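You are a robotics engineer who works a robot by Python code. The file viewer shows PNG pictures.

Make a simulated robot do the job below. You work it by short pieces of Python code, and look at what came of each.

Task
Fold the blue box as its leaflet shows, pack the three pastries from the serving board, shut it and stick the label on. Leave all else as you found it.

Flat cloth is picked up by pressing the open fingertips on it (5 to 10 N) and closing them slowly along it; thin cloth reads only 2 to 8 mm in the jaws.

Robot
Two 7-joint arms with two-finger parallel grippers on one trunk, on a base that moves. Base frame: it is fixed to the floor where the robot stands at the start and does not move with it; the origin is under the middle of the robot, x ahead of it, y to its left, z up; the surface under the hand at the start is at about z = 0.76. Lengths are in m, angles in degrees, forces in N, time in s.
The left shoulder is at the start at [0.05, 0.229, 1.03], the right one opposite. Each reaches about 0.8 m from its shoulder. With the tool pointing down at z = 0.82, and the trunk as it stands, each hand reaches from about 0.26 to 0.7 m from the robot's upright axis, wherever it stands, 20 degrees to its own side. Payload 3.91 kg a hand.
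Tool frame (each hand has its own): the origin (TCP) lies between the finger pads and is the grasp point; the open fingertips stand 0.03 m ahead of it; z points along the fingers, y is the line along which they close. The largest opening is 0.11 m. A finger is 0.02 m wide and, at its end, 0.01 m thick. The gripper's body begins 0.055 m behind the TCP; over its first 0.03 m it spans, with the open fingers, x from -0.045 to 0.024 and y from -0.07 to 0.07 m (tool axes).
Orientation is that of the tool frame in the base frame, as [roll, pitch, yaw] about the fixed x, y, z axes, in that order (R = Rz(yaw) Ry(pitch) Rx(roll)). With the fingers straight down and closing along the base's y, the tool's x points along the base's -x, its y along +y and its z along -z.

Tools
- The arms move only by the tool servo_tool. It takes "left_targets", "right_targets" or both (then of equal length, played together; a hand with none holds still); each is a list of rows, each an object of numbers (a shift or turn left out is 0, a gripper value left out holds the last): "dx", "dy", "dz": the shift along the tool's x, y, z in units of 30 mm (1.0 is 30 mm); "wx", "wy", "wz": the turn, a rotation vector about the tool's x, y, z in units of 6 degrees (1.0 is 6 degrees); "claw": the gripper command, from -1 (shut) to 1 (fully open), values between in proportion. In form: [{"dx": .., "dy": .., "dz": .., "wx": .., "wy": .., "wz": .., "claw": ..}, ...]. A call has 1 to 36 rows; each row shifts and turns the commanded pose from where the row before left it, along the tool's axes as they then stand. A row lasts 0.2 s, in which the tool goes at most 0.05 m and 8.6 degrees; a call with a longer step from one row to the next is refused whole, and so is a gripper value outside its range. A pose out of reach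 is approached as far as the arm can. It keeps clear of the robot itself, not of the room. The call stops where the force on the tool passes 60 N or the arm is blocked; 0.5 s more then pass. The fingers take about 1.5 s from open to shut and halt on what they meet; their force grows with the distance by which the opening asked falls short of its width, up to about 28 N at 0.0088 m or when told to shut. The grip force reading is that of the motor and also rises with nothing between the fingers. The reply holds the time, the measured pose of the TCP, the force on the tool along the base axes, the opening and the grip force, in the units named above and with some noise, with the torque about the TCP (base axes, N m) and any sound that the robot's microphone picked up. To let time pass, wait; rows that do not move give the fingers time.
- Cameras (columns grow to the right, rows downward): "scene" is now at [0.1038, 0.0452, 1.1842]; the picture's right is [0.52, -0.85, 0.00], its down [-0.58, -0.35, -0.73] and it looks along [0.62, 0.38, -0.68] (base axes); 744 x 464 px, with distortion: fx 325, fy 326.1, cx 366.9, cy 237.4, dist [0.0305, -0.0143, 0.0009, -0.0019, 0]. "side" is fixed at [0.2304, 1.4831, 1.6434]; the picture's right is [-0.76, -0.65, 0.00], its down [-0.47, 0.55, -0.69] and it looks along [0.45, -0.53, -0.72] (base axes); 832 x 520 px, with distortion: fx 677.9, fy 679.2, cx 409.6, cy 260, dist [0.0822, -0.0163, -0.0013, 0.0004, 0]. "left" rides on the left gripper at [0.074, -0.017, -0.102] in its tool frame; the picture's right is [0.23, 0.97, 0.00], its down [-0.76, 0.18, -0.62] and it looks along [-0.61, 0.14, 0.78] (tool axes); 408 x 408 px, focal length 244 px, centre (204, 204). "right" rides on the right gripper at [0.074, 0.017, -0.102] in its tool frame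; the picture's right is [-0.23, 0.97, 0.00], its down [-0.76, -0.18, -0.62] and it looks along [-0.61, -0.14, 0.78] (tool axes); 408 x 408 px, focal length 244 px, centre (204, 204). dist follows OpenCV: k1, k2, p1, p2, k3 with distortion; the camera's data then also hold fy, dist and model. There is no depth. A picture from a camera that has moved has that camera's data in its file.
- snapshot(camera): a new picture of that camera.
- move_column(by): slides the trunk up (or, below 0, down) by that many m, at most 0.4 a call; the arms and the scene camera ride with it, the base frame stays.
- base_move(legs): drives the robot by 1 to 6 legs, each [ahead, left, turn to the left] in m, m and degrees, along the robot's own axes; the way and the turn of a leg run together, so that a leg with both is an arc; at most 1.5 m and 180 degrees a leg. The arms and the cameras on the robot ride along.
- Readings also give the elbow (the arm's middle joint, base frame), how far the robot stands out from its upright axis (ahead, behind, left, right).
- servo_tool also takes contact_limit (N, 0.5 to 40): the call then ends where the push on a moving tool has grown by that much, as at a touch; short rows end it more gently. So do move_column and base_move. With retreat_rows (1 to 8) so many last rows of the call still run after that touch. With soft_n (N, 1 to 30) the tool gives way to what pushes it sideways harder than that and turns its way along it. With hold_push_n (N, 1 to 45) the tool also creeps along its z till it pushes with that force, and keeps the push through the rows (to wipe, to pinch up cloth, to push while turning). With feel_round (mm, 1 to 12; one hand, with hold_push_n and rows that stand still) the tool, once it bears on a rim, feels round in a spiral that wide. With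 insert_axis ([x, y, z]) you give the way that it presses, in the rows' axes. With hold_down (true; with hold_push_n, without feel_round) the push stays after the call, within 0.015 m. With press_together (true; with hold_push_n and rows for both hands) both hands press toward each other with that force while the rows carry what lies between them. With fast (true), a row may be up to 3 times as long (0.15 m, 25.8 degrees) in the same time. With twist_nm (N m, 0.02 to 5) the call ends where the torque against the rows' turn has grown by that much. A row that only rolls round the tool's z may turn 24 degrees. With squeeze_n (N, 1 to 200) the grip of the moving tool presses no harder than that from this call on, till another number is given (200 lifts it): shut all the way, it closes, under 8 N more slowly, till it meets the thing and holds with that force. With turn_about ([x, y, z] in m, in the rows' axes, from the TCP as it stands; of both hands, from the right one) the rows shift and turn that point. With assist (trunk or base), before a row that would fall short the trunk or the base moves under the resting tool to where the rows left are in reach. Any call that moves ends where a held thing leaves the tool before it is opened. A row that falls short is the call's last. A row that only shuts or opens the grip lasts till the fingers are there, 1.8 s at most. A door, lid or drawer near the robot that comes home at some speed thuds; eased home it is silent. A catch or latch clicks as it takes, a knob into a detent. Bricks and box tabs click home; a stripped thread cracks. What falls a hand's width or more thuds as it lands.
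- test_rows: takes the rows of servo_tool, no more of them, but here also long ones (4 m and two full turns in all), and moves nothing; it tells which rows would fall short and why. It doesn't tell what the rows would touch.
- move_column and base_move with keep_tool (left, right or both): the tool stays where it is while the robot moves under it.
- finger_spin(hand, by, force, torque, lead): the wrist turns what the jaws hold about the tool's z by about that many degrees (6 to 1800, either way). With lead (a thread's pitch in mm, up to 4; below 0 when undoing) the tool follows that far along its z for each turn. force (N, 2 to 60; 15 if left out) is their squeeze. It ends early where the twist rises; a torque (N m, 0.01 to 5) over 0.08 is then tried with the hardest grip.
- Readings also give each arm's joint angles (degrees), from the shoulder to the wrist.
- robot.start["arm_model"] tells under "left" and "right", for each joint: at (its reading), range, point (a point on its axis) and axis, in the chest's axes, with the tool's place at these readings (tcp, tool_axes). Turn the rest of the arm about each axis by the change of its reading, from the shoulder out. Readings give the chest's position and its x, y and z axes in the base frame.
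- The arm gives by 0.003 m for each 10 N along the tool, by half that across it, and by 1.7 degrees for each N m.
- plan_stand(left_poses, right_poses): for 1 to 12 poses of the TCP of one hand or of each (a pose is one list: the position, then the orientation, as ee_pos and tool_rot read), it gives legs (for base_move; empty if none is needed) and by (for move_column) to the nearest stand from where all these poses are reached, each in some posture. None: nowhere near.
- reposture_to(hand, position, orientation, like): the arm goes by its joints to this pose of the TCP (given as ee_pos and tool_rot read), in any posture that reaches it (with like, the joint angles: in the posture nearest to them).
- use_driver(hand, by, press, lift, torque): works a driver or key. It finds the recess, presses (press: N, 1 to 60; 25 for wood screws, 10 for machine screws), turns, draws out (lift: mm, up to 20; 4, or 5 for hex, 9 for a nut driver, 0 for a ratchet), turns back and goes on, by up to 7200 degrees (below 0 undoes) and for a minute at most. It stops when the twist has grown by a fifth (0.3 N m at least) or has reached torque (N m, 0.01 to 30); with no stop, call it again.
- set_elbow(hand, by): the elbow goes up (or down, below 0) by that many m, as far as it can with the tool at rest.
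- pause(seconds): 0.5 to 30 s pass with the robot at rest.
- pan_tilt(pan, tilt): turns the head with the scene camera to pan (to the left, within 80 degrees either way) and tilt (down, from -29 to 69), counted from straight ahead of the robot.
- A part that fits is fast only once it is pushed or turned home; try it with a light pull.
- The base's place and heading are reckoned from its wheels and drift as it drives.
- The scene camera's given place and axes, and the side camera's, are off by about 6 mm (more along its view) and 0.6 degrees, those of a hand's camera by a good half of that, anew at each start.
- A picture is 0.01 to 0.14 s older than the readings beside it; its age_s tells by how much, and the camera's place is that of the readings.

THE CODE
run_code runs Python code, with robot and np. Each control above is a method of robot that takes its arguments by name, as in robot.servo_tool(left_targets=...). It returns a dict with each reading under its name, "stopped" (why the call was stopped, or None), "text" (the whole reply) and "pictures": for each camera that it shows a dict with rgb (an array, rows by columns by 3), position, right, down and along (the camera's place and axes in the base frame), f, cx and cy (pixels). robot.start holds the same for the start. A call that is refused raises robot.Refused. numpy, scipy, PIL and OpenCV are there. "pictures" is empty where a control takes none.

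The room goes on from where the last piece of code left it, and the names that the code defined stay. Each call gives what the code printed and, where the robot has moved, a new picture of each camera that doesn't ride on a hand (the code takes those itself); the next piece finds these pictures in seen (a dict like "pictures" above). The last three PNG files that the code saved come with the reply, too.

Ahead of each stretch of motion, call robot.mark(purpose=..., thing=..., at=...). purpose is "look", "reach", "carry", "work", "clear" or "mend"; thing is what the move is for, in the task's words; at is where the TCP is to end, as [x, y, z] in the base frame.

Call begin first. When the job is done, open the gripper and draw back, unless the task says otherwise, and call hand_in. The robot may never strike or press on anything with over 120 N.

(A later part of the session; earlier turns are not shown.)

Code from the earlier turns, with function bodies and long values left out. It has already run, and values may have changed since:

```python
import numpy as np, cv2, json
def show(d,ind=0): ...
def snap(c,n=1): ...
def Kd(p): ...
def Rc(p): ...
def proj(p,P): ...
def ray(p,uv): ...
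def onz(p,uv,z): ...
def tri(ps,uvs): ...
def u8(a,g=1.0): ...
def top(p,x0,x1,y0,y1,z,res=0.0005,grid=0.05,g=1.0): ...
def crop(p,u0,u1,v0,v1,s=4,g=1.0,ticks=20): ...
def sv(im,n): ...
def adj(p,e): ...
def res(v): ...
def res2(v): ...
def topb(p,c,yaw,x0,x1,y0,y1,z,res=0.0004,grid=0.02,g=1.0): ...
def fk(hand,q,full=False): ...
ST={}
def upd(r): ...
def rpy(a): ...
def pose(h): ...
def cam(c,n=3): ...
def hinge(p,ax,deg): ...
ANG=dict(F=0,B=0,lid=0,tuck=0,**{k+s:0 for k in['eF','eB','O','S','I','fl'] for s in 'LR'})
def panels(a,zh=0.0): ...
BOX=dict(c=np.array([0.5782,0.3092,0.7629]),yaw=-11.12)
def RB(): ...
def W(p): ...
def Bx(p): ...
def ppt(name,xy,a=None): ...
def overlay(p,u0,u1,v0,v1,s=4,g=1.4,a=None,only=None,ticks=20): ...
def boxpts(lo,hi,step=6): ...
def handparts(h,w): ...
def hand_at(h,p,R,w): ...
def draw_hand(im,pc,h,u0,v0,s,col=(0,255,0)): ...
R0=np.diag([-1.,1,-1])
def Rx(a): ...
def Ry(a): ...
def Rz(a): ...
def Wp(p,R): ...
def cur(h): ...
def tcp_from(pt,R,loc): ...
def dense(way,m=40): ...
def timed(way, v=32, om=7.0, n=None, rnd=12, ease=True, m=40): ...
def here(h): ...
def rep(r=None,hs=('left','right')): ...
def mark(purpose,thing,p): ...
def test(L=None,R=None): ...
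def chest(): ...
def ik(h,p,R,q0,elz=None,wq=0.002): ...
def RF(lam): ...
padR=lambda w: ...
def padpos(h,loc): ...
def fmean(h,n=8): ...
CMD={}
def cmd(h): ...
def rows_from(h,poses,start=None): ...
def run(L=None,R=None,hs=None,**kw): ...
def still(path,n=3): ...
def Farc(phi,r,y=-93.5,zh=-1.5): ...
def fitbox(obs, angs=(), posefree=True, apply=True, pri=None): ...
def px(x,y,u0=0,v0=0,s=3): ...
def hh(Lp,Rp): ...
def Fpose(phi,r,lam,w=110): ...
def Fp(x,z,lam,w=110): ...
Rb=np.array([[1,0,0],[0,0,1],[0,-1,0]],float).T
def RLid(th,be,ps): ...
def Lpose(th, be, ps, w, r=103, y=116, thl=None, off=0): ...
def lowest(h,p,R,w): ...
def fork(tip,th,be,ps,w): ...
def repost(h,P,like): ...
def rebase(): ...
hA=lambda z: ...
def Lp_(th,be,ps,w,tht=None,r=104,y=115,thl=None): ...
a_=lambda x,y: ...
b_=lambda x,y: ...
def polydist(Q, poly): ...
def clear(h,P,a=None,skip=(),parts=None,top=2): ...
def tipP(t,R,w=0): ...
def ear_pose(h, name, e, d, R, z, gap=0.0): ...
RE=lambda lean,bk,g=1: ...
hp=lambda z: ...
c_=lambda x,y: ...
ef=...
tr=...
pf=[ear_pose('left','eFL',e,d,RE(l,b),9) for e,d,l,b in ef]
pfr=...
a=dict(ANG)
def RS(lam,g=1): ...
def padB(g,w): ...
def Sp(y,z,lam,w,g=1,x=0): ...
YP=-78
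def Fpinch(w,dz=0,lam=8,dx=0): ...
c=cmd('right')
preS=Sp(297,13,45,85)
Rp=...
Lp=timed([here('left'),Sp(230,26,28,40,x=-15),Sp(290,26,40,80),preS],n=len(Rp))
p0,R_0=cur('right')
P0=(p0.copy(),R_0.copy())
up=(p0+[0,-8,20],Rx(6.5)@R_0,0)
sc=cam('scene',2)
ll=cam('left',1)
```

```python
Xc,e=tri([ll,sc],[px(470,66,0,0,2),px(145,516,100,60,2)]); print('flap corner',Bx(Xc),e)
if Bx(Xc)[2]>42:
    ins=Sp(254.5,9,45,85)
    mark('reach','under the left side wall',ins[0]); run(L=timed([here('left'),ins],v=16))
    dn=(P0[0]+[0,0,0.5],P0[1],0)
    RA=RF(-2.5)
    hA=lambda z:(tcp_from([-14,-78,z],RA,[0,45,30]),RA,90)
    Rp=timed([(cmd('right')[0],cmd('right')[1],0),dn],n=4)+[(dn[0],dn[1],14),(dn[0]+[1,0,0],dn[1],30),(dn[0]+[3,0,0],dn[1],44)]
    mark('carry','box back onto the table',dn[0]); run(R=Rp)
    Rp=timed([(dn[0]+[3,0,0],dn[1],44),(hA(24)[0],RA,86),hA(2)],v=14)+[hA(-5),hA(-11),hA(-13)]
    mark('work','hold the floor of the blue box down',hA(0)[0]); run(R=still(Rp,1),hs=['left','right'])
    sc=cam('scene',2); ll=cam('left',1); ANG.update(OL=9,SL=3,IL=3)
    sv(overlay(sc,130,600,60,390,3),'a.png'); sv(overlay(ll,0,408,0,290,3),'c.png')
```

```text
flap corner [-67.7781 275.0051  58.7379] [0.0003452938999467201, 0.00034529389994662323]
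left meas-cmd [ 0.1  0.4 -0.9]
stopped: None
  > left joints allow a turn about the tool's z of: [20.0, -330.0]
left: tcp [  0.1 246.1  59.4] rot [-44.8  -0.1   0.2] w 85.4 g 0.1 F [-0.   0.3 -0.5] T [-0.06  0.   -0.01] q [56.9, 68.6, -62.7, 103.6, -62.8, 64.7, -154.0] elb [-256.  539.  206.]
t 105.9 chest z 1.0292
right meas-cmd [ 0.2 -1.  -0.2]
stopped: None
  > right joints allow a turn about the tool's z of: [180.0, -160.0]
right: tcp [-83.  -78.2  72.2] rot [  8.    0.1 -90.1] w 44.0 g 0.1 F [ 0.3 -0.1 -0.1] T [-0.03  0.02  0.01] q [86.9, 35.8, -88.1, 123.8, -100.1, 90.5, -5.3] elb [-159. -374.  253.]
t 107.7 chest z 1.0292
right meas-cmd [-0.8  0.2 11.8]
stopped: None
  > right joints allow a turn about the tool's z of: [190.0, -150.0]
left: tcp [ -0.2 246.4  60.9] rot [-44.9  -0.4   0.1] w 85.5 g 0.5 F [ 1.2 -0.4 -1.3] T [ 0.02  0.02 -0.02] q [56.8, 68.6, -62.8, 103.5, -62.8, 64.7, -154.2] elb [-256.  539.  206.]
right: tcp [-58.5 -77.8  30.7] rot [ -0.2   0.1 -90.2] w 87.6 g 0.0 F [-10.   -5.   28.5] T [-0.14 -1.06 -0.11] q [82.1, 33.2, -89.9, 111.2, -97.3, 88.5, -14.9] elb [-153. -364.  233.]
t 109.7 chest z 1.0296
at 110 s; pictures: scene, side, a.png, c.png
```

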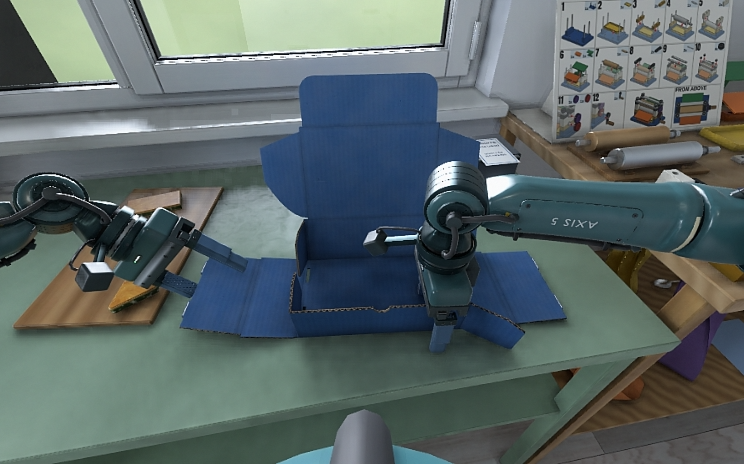

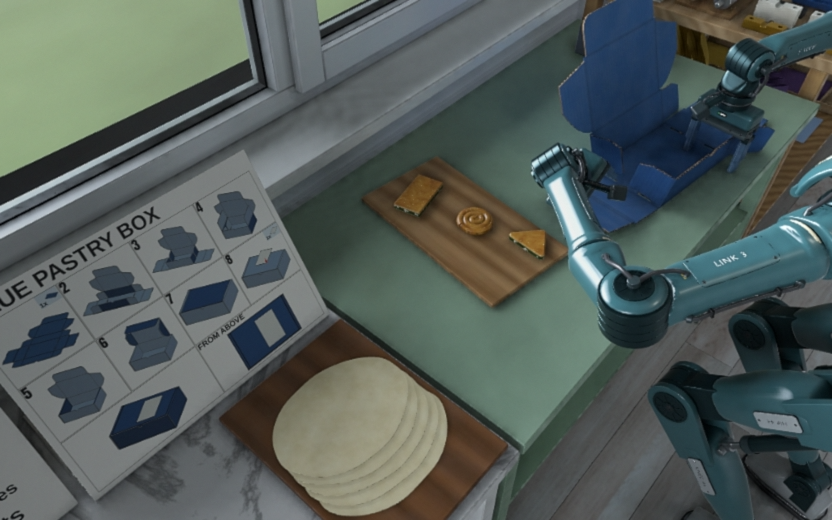

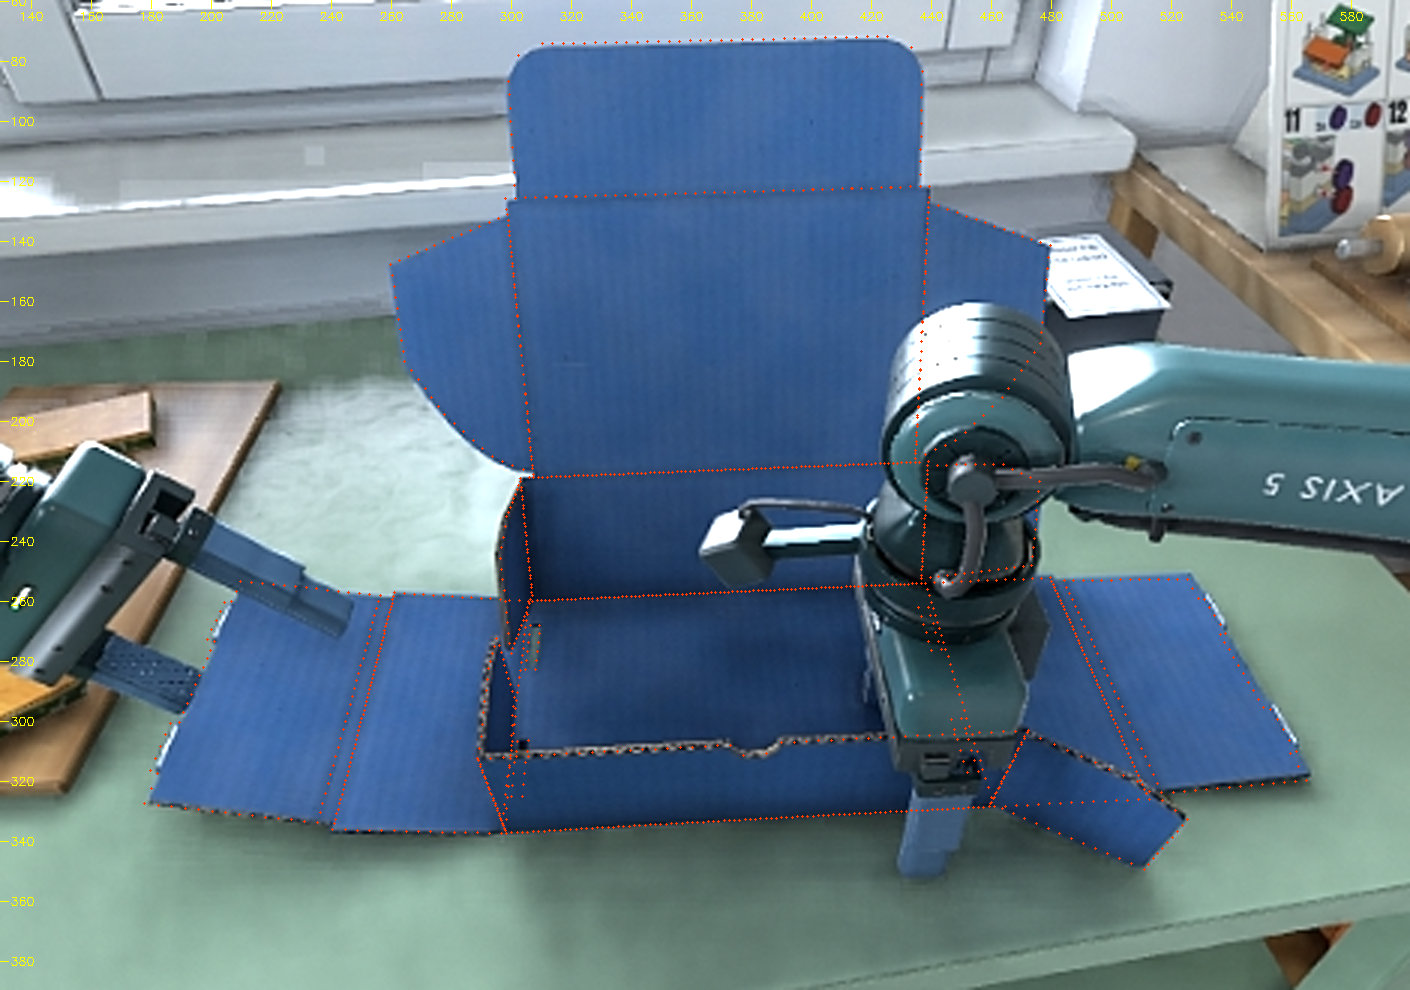

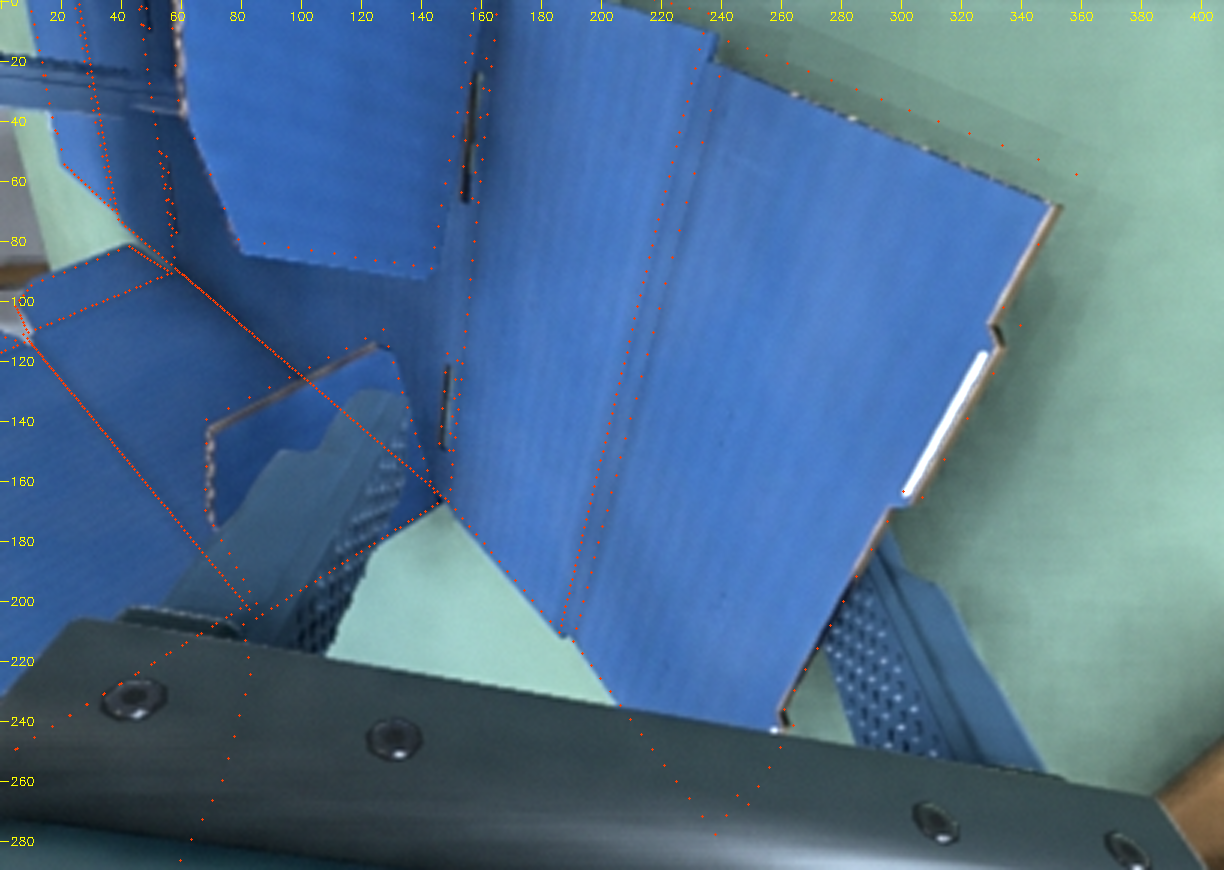

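```python
BOX['c']=W([1.5,-1,0])
def sang(O,dl,sd='L'):
    a=dict(ANG); a['O'+sd]=O; a['S'+sd]=dl/2; a['I'+sd]=dl/2; return a
def spt(O,dl,s,sd='L',z=-2.9):
    g=1 if sd=='L' else -1
    T=panels(sang(O,dl,sd),-1.5)['I'+sd][0]; return (T@np.array([0,g*(204.5+s),z,1.]))[:3],T
def edge_pose(O,dl,lam,w,dc,sd='L',Rf=None):
    g=1 if sd=='L' else -1; R=(Rf or RS)(lam,g)
    Ept,_=spt(O,dl,74.5,sd); return (Ept-R@(padB(g,w)-[0,0,dc]),R,w)
def face_pose(O,dl,s,lam,w,fin='B',sd='L',Rf=None):
    g=1 if sd=='L' else -1; R=(Rf or RS)(lam,g); h='left' if g==1 else 'right'
    q,T=spt(O,dl,s,sd); p=q-R@padB(g if fin=='B' else -g,w)
    H=hand_at(h,p,R,w); sg=g if fin=='B' else -g
    F=H['fp' if sg>0 else 'fm'] if w>6 else np.vstack([H['fp'],H['fm']])
    L=(F-T[:3,3])@T[:3,:3]; m=(np.abs(L[:,1])>204.5)&(np.abs(L[:,1])<279)
    pen=max(0,(L[m,2].max()+2.9)*0.85) if m.any() else 0
    return (p-T[:3,2]*pen,R,w)
def where(P,g=1): return np.round((P[0]+P[1]@padB(g,P[2]))[1:]),np.round((P[0]+P[1]@padB(-g,P[2]))[1:])
print(spt(8.5,7,74.5)[0], padpos('left',padB(1,85.5)))
ph1=[edge_pose(O,dl,lam,w,30) for O,dl,lam,w in[(9,9,39,85),(10,13,31,82),(11,19,23,76),(12,28,15,68),(12,39,8,60),(13,51,3,53),(14,63,0,47),(15,73,0,44)]]
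ph2=[face_pose(O,dl,44.5,lam,w) for O,dl,lam,w in[(19,78,0,43),(28,80,0,42),(38,81,0,42),(48,82,3,42),(58,82,9,42),(67,82,17,42),(75,81,24,42),(81,80,30,40),(84,79,32,34)]]
hv=[face_pose(O,dl,44.5,lam,w) for O,dl,lam,w in[(85,79,32,21),(85,79,31,8),(85,79,28,0),(85,79,21,0),(85,80,14,0)]]
hv+=[face_pose(O,dl,s,lam,w,'A') for O,dl,s,lam,w in[(86,80,45,7,0),(86,80,45,3,8),(87,80,45,1,20),(87,81,45,0,32),(87,81,45,0,44),(87,81,45,0,54),(87,81,45,0,58)]]
for P in ph1+ph2+hv: print(*where(P),P[2],lowest('left',*P)['fp'],hh(P,here('right'))[0],clear('left',P,skip=['OL','SL','IL','base'],top=1))
```

```text
[  0.     275.6549  30.0008] [ -1.3009 256.4712   9.475 ]
[256.  11.] [190.  64.] 85 4 177.9 [(177.3, 'F', 'cam')]
[257.  16.] [186.  58.] 82 11 177.1 [(164.5, 'F', 'cam')]
[256.  24.] [186.  54.] 76 20 175.3 [(152.9, 'F', 'cam')]
[252.  36.] [187.  53.] 68 33 164.8 [(142.4, 'F', 'cam')]
[246.  46.] [186.  54.] 60 44 149.8 [(132.7, 'F', 'cam')]
[233.  57.] [180.  60.] 53 56 133.2 [(75.9, 'eBL', 'body')]
[218.  65.] [171.  65.] 47 65 117.0 [(42.3, 'eBL', 'fm')]
[203.  69.] [159.  69.] 44 69 104.2 [(29.2, 'eFL', 'fm')]
[193.  74.] [150.  74.] 43 74 95.5 [(21.5, 'eFL', 'fm')]
[178.  84.] [136.  84.] 42 84 84.7 [(19.4, 'eFL', 'fm')]
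[162.  93.] [120.  93.] 42 93 73.1 [(24.7, 'eBL', 'fm')]
[144.  98.] [102. 100.] 42 98 67.8 [(33.8, 'eBL', 'fm')]
[126. 101.] [ 85. 107.] 42 99 60.0 [(30.5, 'eBL', 'fp')]
[110. 101.] [ 70. 113.] 42 98 48.2 [(27.7, 'eBL', 'fp')]
[97. 99.] [ 58. 116.] 42 95 39.5 [(28.8, 'eBL', 'fp')]
[87. 98.] [ 52. 118.] 40 93 34.9 [(33.6, 'eBL', 'fp')]
[82. 98.] [ 54. 116.] 34 92 37.2 [(36.6, 'eBL', 'fp')]
[81. 97.] [ 63. 108.] 21 92 48.2 [(37.6, 'eBL', 'fp')]
[81. 97.] [ 74. 101.] 8 92 59.7 [(37.6, 'eBL', 'fp')]
[81. 97.] [81. 97.] 0 92 66.1 [(37.7, 'eBL', 'fp')]
[80. 96.] [80. 96.] 0 92 63.4 [(37.6, 'eBL', 'fp')]
[80. 94.] [80. 94.] 0 92 53.6 [(37.6, 'eBL', 'fp')]
[78. 95.] [78. 95.] 0 93 41.9 [(39.4, 'eBL', 'fp')]
[86. 95.] [78. 95.] 8 94 38.3 [(33.9, 'eBL', 'fp')]
[96. 94.] [76. 95.] 20 94 37.2 [(28.0, 'eBL', 'fp')]
[108.  94.] [76. 94.] 32 94 38.5 [(25.2, 'eBL', 'fp')]
[120.  94.] [76. 94.] 44 94 42.1 [(25.2, 'eBL', 'fp')]
[130.  94.] [76. 94.] 54 94 45.1 [(26.8, 'eBL', 'fp')]
[134.  94.] [76. 94.] 58 94 46.3 [(28.4, 'eBL', 'fp')]
at 110 s; pictures: none, as the robot has not moved
```

```python
mark('work','roll the left side wall over',ph1[-1][0])
run(L=still(ph1,1))
ANG.update(sang(15,73)); sc=cam('scene',2); ll=cam('left',1)
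sv(overlay(sc,170,370,200,370,5),'a.png'); sv(overlay(ll,0,408,0,290,3),'c.png')
```

```text
left meas-cmd [-0.8 -1.5  1.5]
stopped: None
  > left joints allow a turn about the tool's z of: [50.0, -280.0]
left: tcp [ -0.8 179.6 100.2] rot [ 0.1 -0.3  0.1] w 44.3 g 1.0 F [-0.6  0.9  0.1] T [ 0.01  0.04 -0.03] q [80.8, 42.2, -74.4, 107.0, -94.2, 100.9, -113.3] elb [-135.  442.  233.]
t 111.7 chest z 1.0293
at 112 s; pictures: scene, side, a.png, c.png
```

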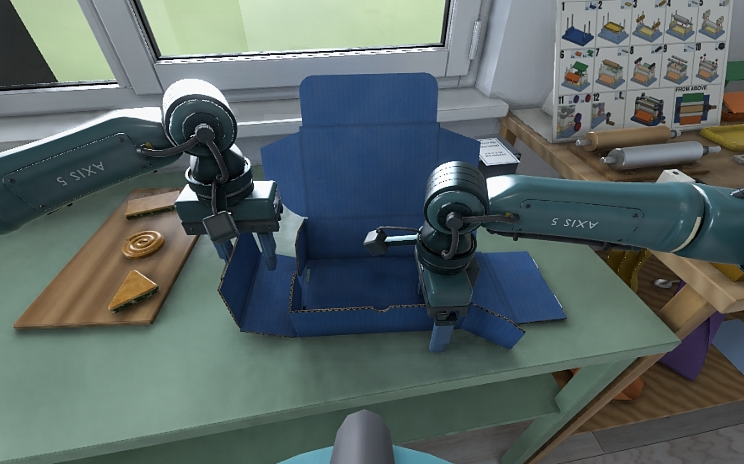

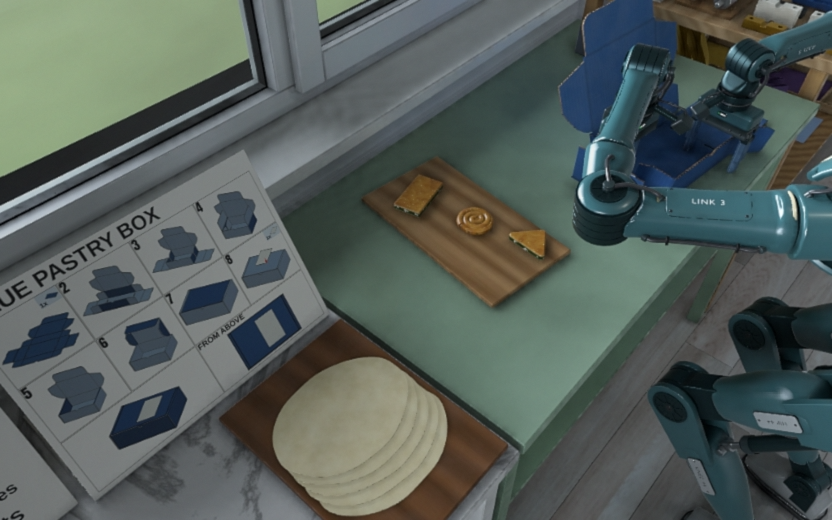

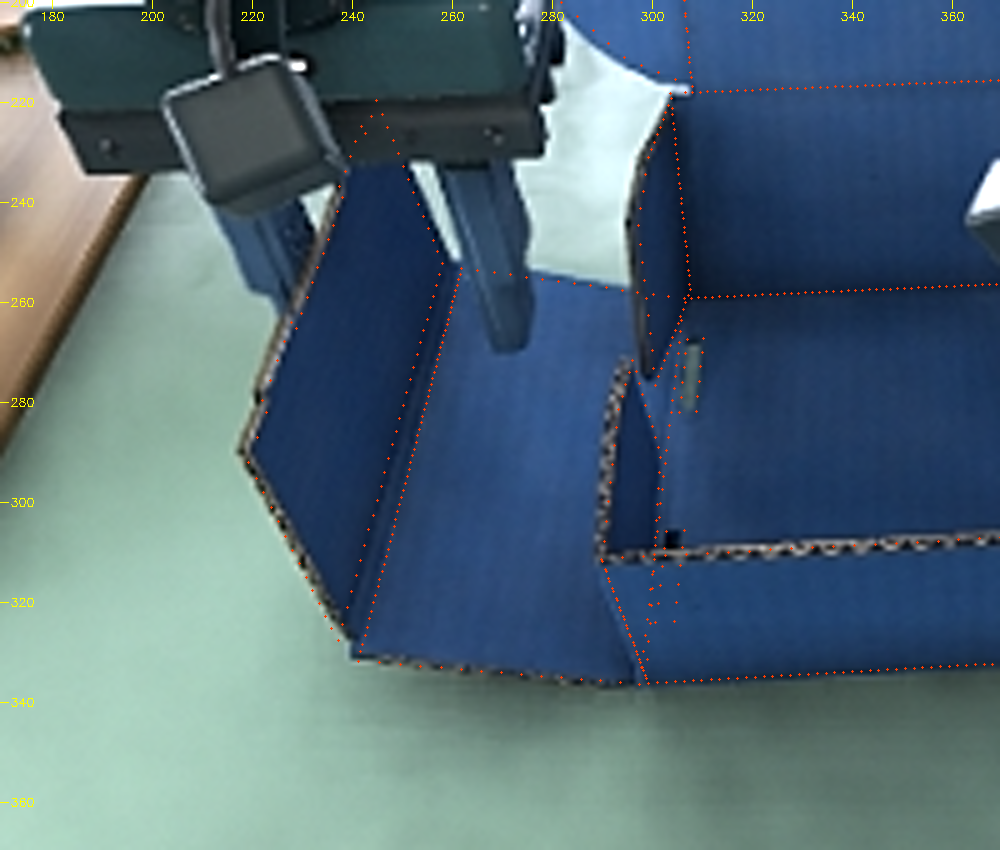

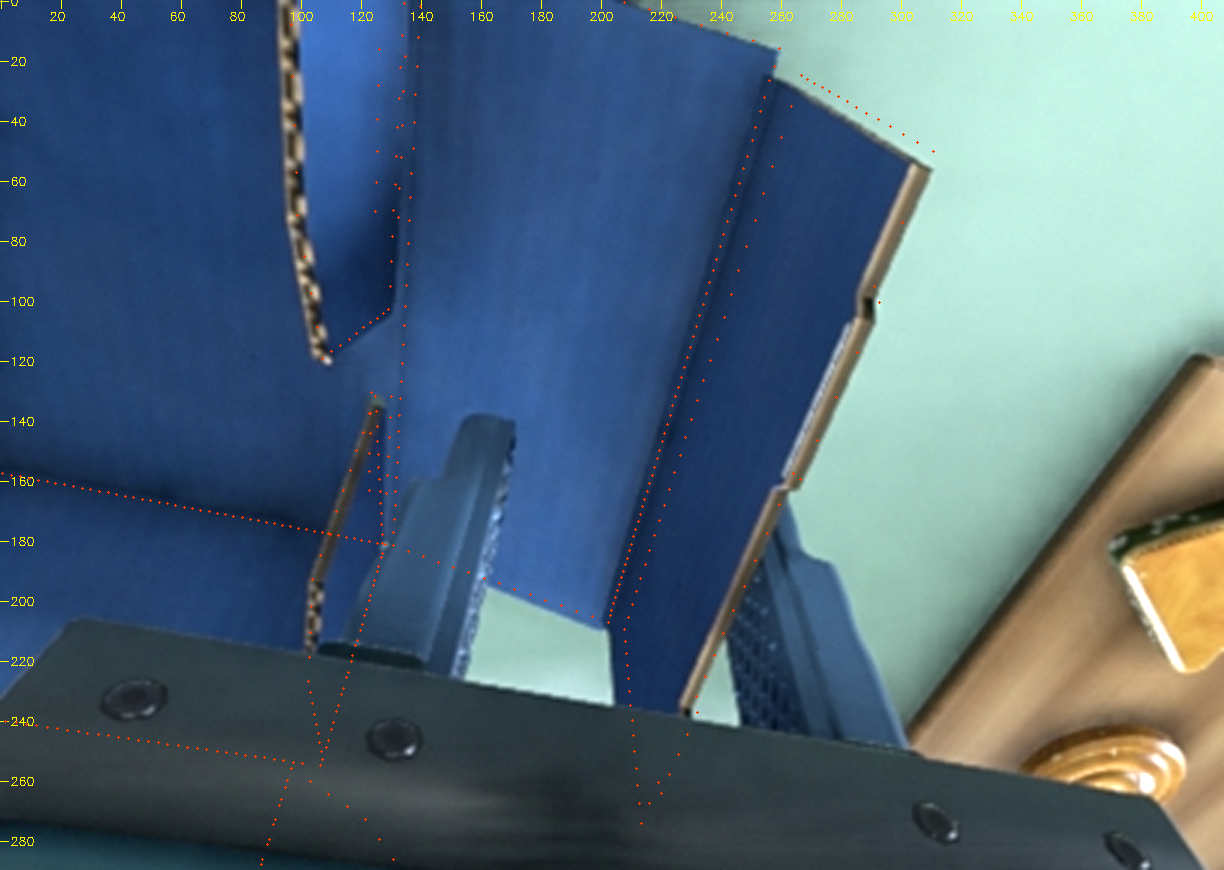

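```python
print(ANG, BOX)
def show(path):
    for P in path:
        z=P[1][:,2]; y=P[1][:,1]
        print(np.round(P[0],1), 'z',np.round(z,2),'y',np.round(y,2), None if P[2] is None else round(P[2],1))
show(ph2); print(); show(hv)
print(Rb, R0)
cs=cam('side'); ce=cam('scene'); cl=cam('left')
sv(crop(cs,0,832,0,520,1.5 if False else 1,ticks=0),'a.png'); sv(crop(ce,0,744,0,464,2,ticks=40),'b.png'); sv(crop(cl,0,408,0,408,2,ticks=40),'c.png')
```

```text
{'F': 82, 'B': 69, 'lid': 0, 'tuck': 0, 'eFL': 89, 'eFR': -29, 'eBL': np.float64(88.21729902886909), 'eBR': -9, 'OL': 15, 'OR': 0, 'SL': 36.5, 'SR': 0, 'IL': 36.5, 'IR': 0, 'flL': np.float64(-10.595845398620765), 'flR': 0} {'c': array([0.5575, 0.3033, 0.7624]), 'yaw': np.float64(-7.550754161582711)}
[  0.  171.2 104.3] z [ 0.  0. -1.] y [0. 1. 0.] 43
[  0.  157.4 114.4] z [ 0.  0. -1.] y [0. 1. 0.] 42
[  0.  140.8 122.9] z [ 0.  0. -1.] y [0. 1. 0.] 42
[  0.  124.7 129.3] z [ 0.   -0.05 -1.  ] y [ 0.    1.   -0.05] 42
[  0.  110.4 133.8] z [ 0.   -0.16 -0.99] y [ 0.    0.99 -0.16] 42
[  0.   99.  135.5] z [ 0.   -0.29 -0.96] y [ 0.    0.96 -0.29] 42
[  0.   89.6 135. ] z [ 0.   -0.41 -0.91] y [ 0.    0.91 -0.41] 42
[  0.   84.8 134.3] z [ 0.   -0.5  -0.87] y [ 0.    0.87 -0.5 ] 40
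[  0.   83.9 132.2] z [ 0.   -0.53 -0.85] y [ 0.    0.85 -0.53] 34

[  0.   87.7 128.3] z [ 0.   -0.53 -0.85] y [ 0.    0.85 -0.53] 21
[  0.   92.7 124.9] z [ 0.   -0.52 -0.86] y [ 0.    0.86 -0.52] 8
[  0.   94.6 123.2] z [ 0.   -0.47 -0.88] y [ 0.    0.88 -0.47] 0
[  0.   91.  123.7] z [ 0.   -0.36 -0.93] y [ 0.    0.93 -0.36] 0
[  0.   87.1 123.5] z [ 0.   -0.24 -0.97] y [ 0.    0.97 -0.24] 0
[  0.   81.5 124.4] z [ 0.   -0.12 -0.99] y [ 0.    0.99 -0.12] 0
[  0.   83.6 124.9] z [ 0.   -0.05 -1.  ] y [ 0.    1.   -0.05] 8
[  0.   86.9 124.4] z [ 0.   -0.02 -1.  ] y [ 0.    1.   -0.02] 20
[  0.   92.1 123.8] z [ 0.  0. -1.] y [0. 1. 0.] 32
[  0.   98.1 123.8] z [ 0.  0. -1.] y [0. 1. 0.] 44
[  0.  103.1 123.8] z [ 0.  0. -1.] y [0. 1. 0.] 54
[  0.  105.1 123.8] z [ 0.  0. -1.] y [0. 1. 0.] 58
[[ 1.  0.  0.]
 [ 0.  0. -1.]
 [ 0.  1.  0.]] [[-1.  0.  0.]
 [ 0.  1.  0.]
 [ 0.  0. -1.]]
at 112 s; pictures: a.png, b.png, c.png
```

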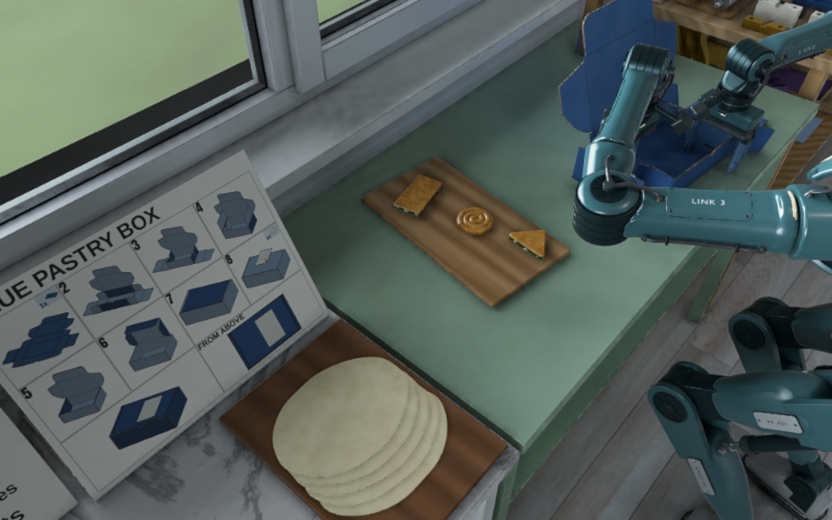

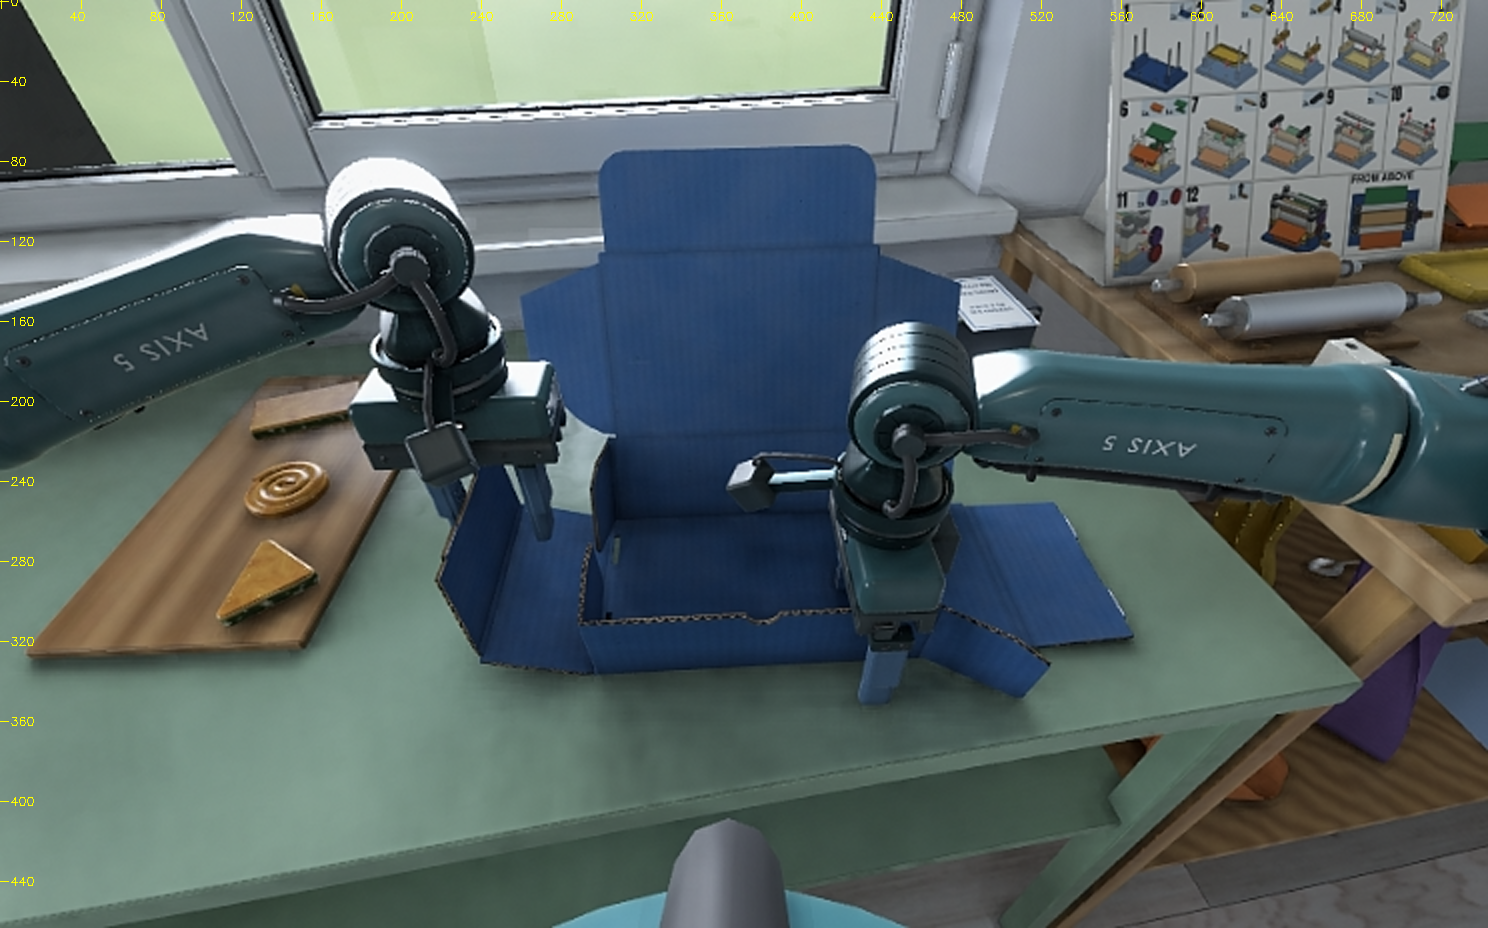

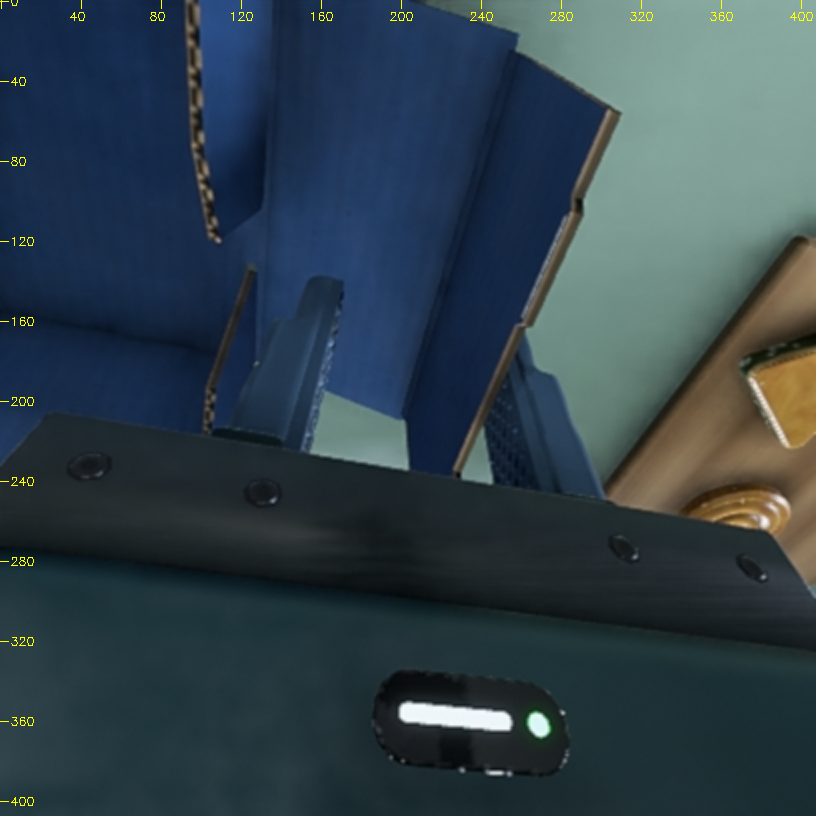

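```python
mark('work','left side wall of the blue box',ph2[-1][0])
r=run(L=still(ph2,2),hs=['left','right'])
ce=cam('scene'); cl=cam('left'); cr=cam('right')
ANG.update(sang(84,80))
sv(overlay(ce,200,400,150,360,5,a=ANG,only=['OL','SL','IL','F','B','eFL','eBL']),'a.png'); sv(crop(cl,0,408,0,408,2,g=1.3,ticks=40),'b.png'); sv(crop(cr,0,408,0,408,2,g=1.3,ticks=40),'c.png')
```

```text
left meas-cmd [-1.2 -1.2  3. ]
stopped: None
  > left joints allow a turn about the tool's z of: [50.0, -290.0]
left: tcp [ -1.2  82.7 135.2] rot [-32.1  -0.5   0.1] w 33.3 g 0.0 F [1.5 0.5 2.8] T [ 0.06 -0.06  0.01] q [74.5, 40.8, -65.8, 107.1, -84.8, 77.0, -113.8] elb [-137.  439.  214.]
right: tcp [-59.6 -76.5  30.6] rot [ -0.2   0.1 -90.4] w 87.7 g 0.0 F [-8.6 -3.6 26.3] T [-0.13 -0.98 -0.23] q [81.8, 33.2, -90.1, 111.2, -97.7, 88.2, -14.7] elb [-152. -360.  233.]
t 114.0 chest z 1.0331
at 114 s; pictures: scene, side, a.png, b.png, c.png
```

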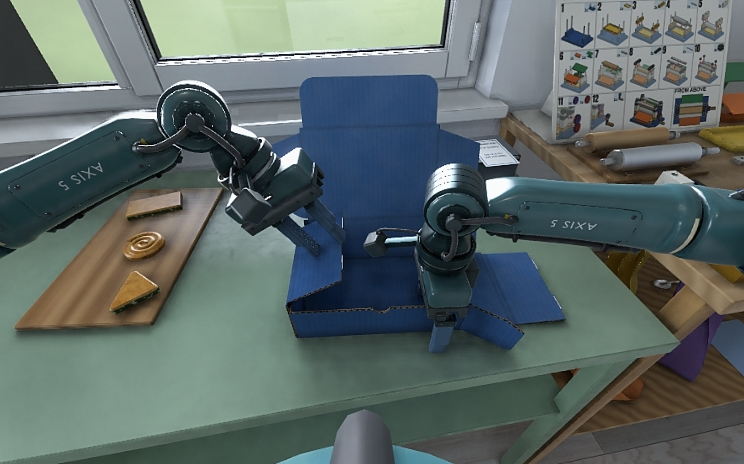

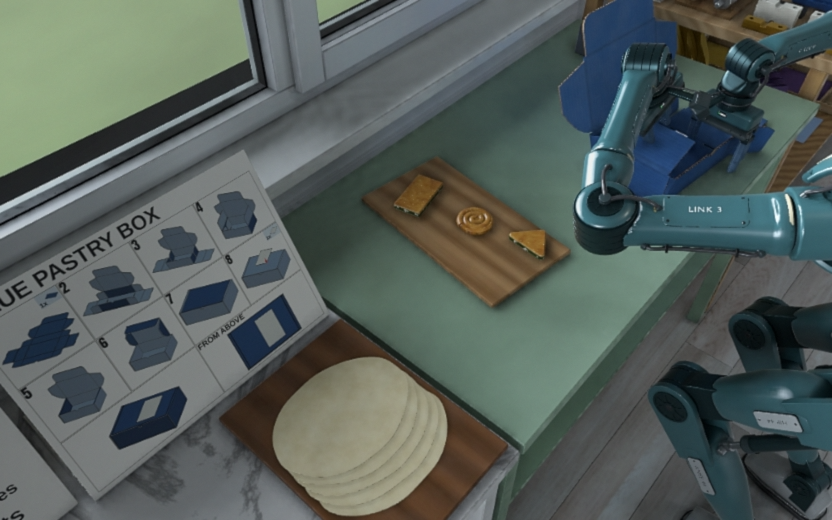

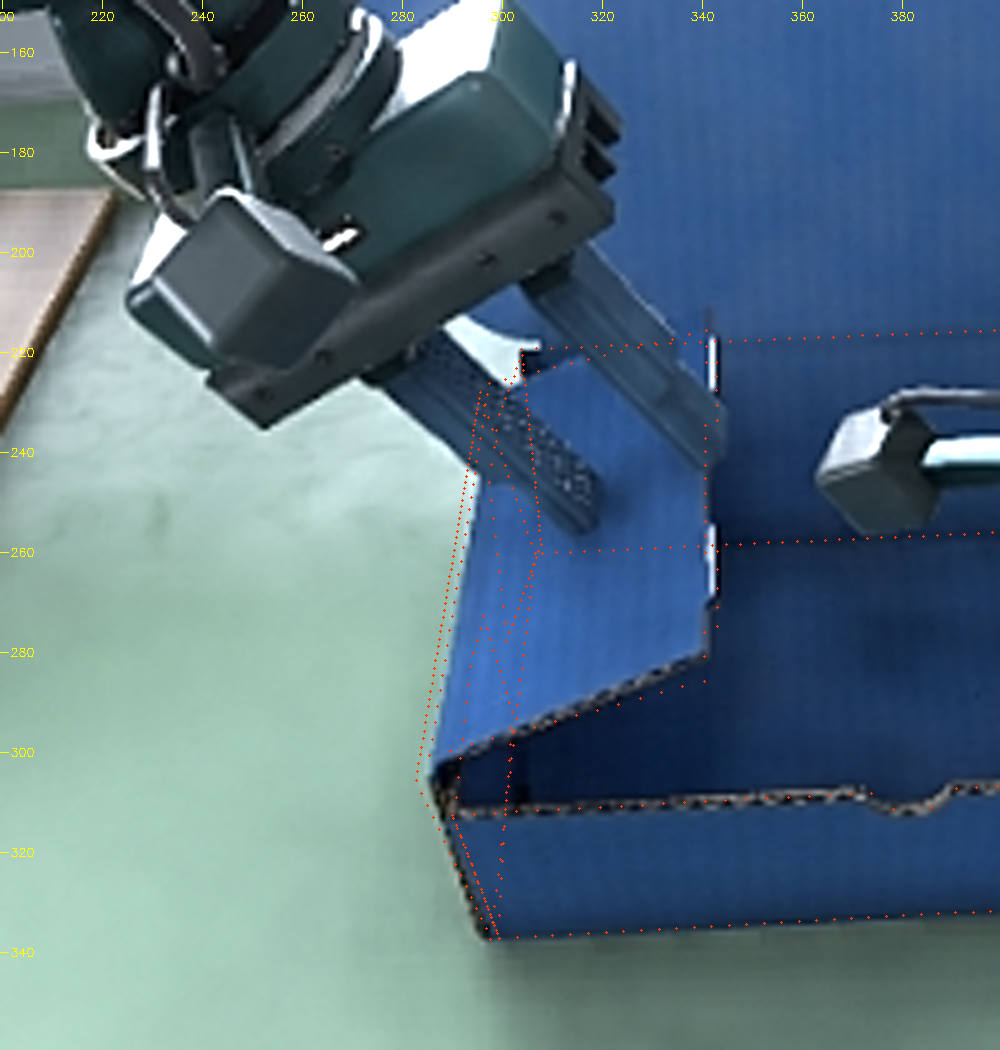

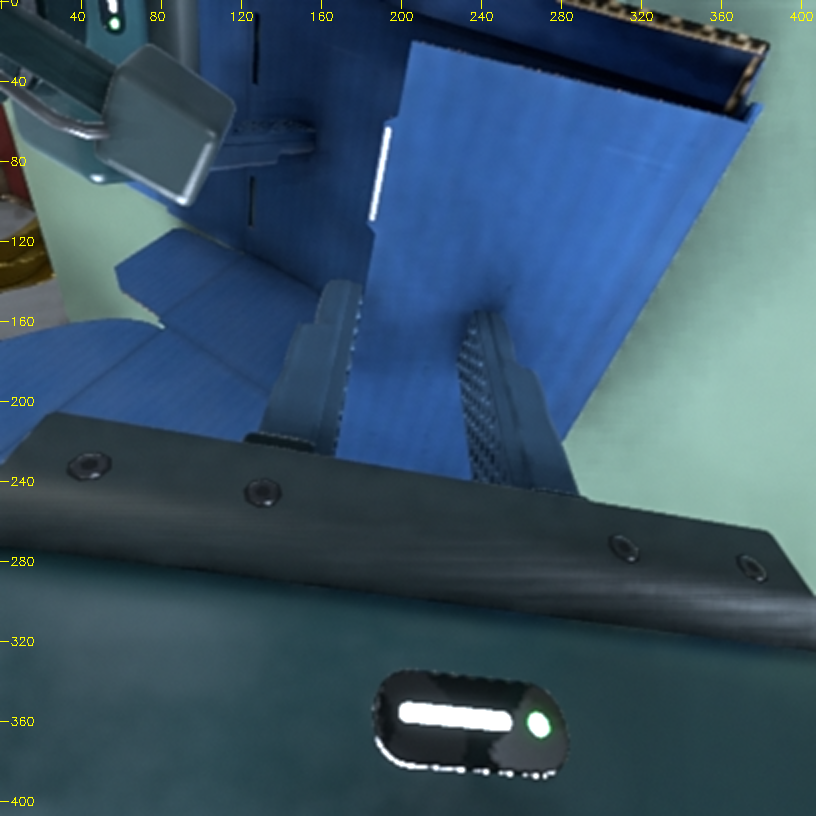

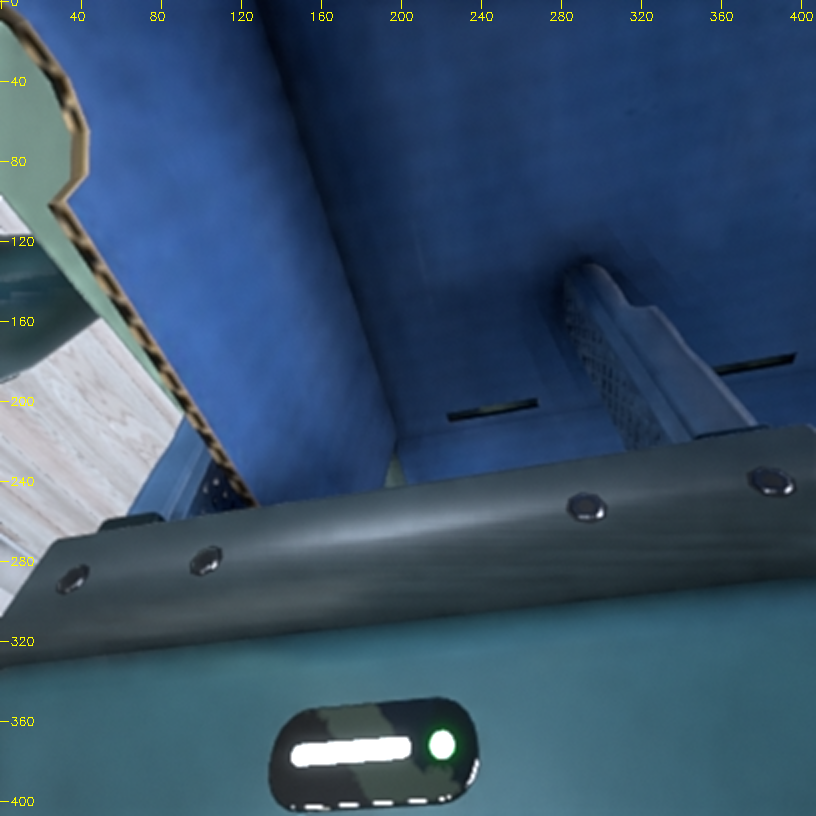

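```python
sv(crop(cl,320,408,0,88,10,g=1.5,ticks=10),'a.png'); sv(crop(cs,600,720,110,210,9,g=1.6,ticks=10),'b.png') if False else None
cs=cam('side')
sv(overlay(cs,600,740,100,210,8,g=1.8,only=['OL','SL','IL','F','B','eFL','eBL'],ticks=10),'b.png')
sv(overlay(cl,160,408,0,240,4,g=1.3,only=['OL','SL','IL','F','eFL'],ticks=20),'c.png')
```

```text
at 114 s; pictures: a.png, b.png, c.png
```

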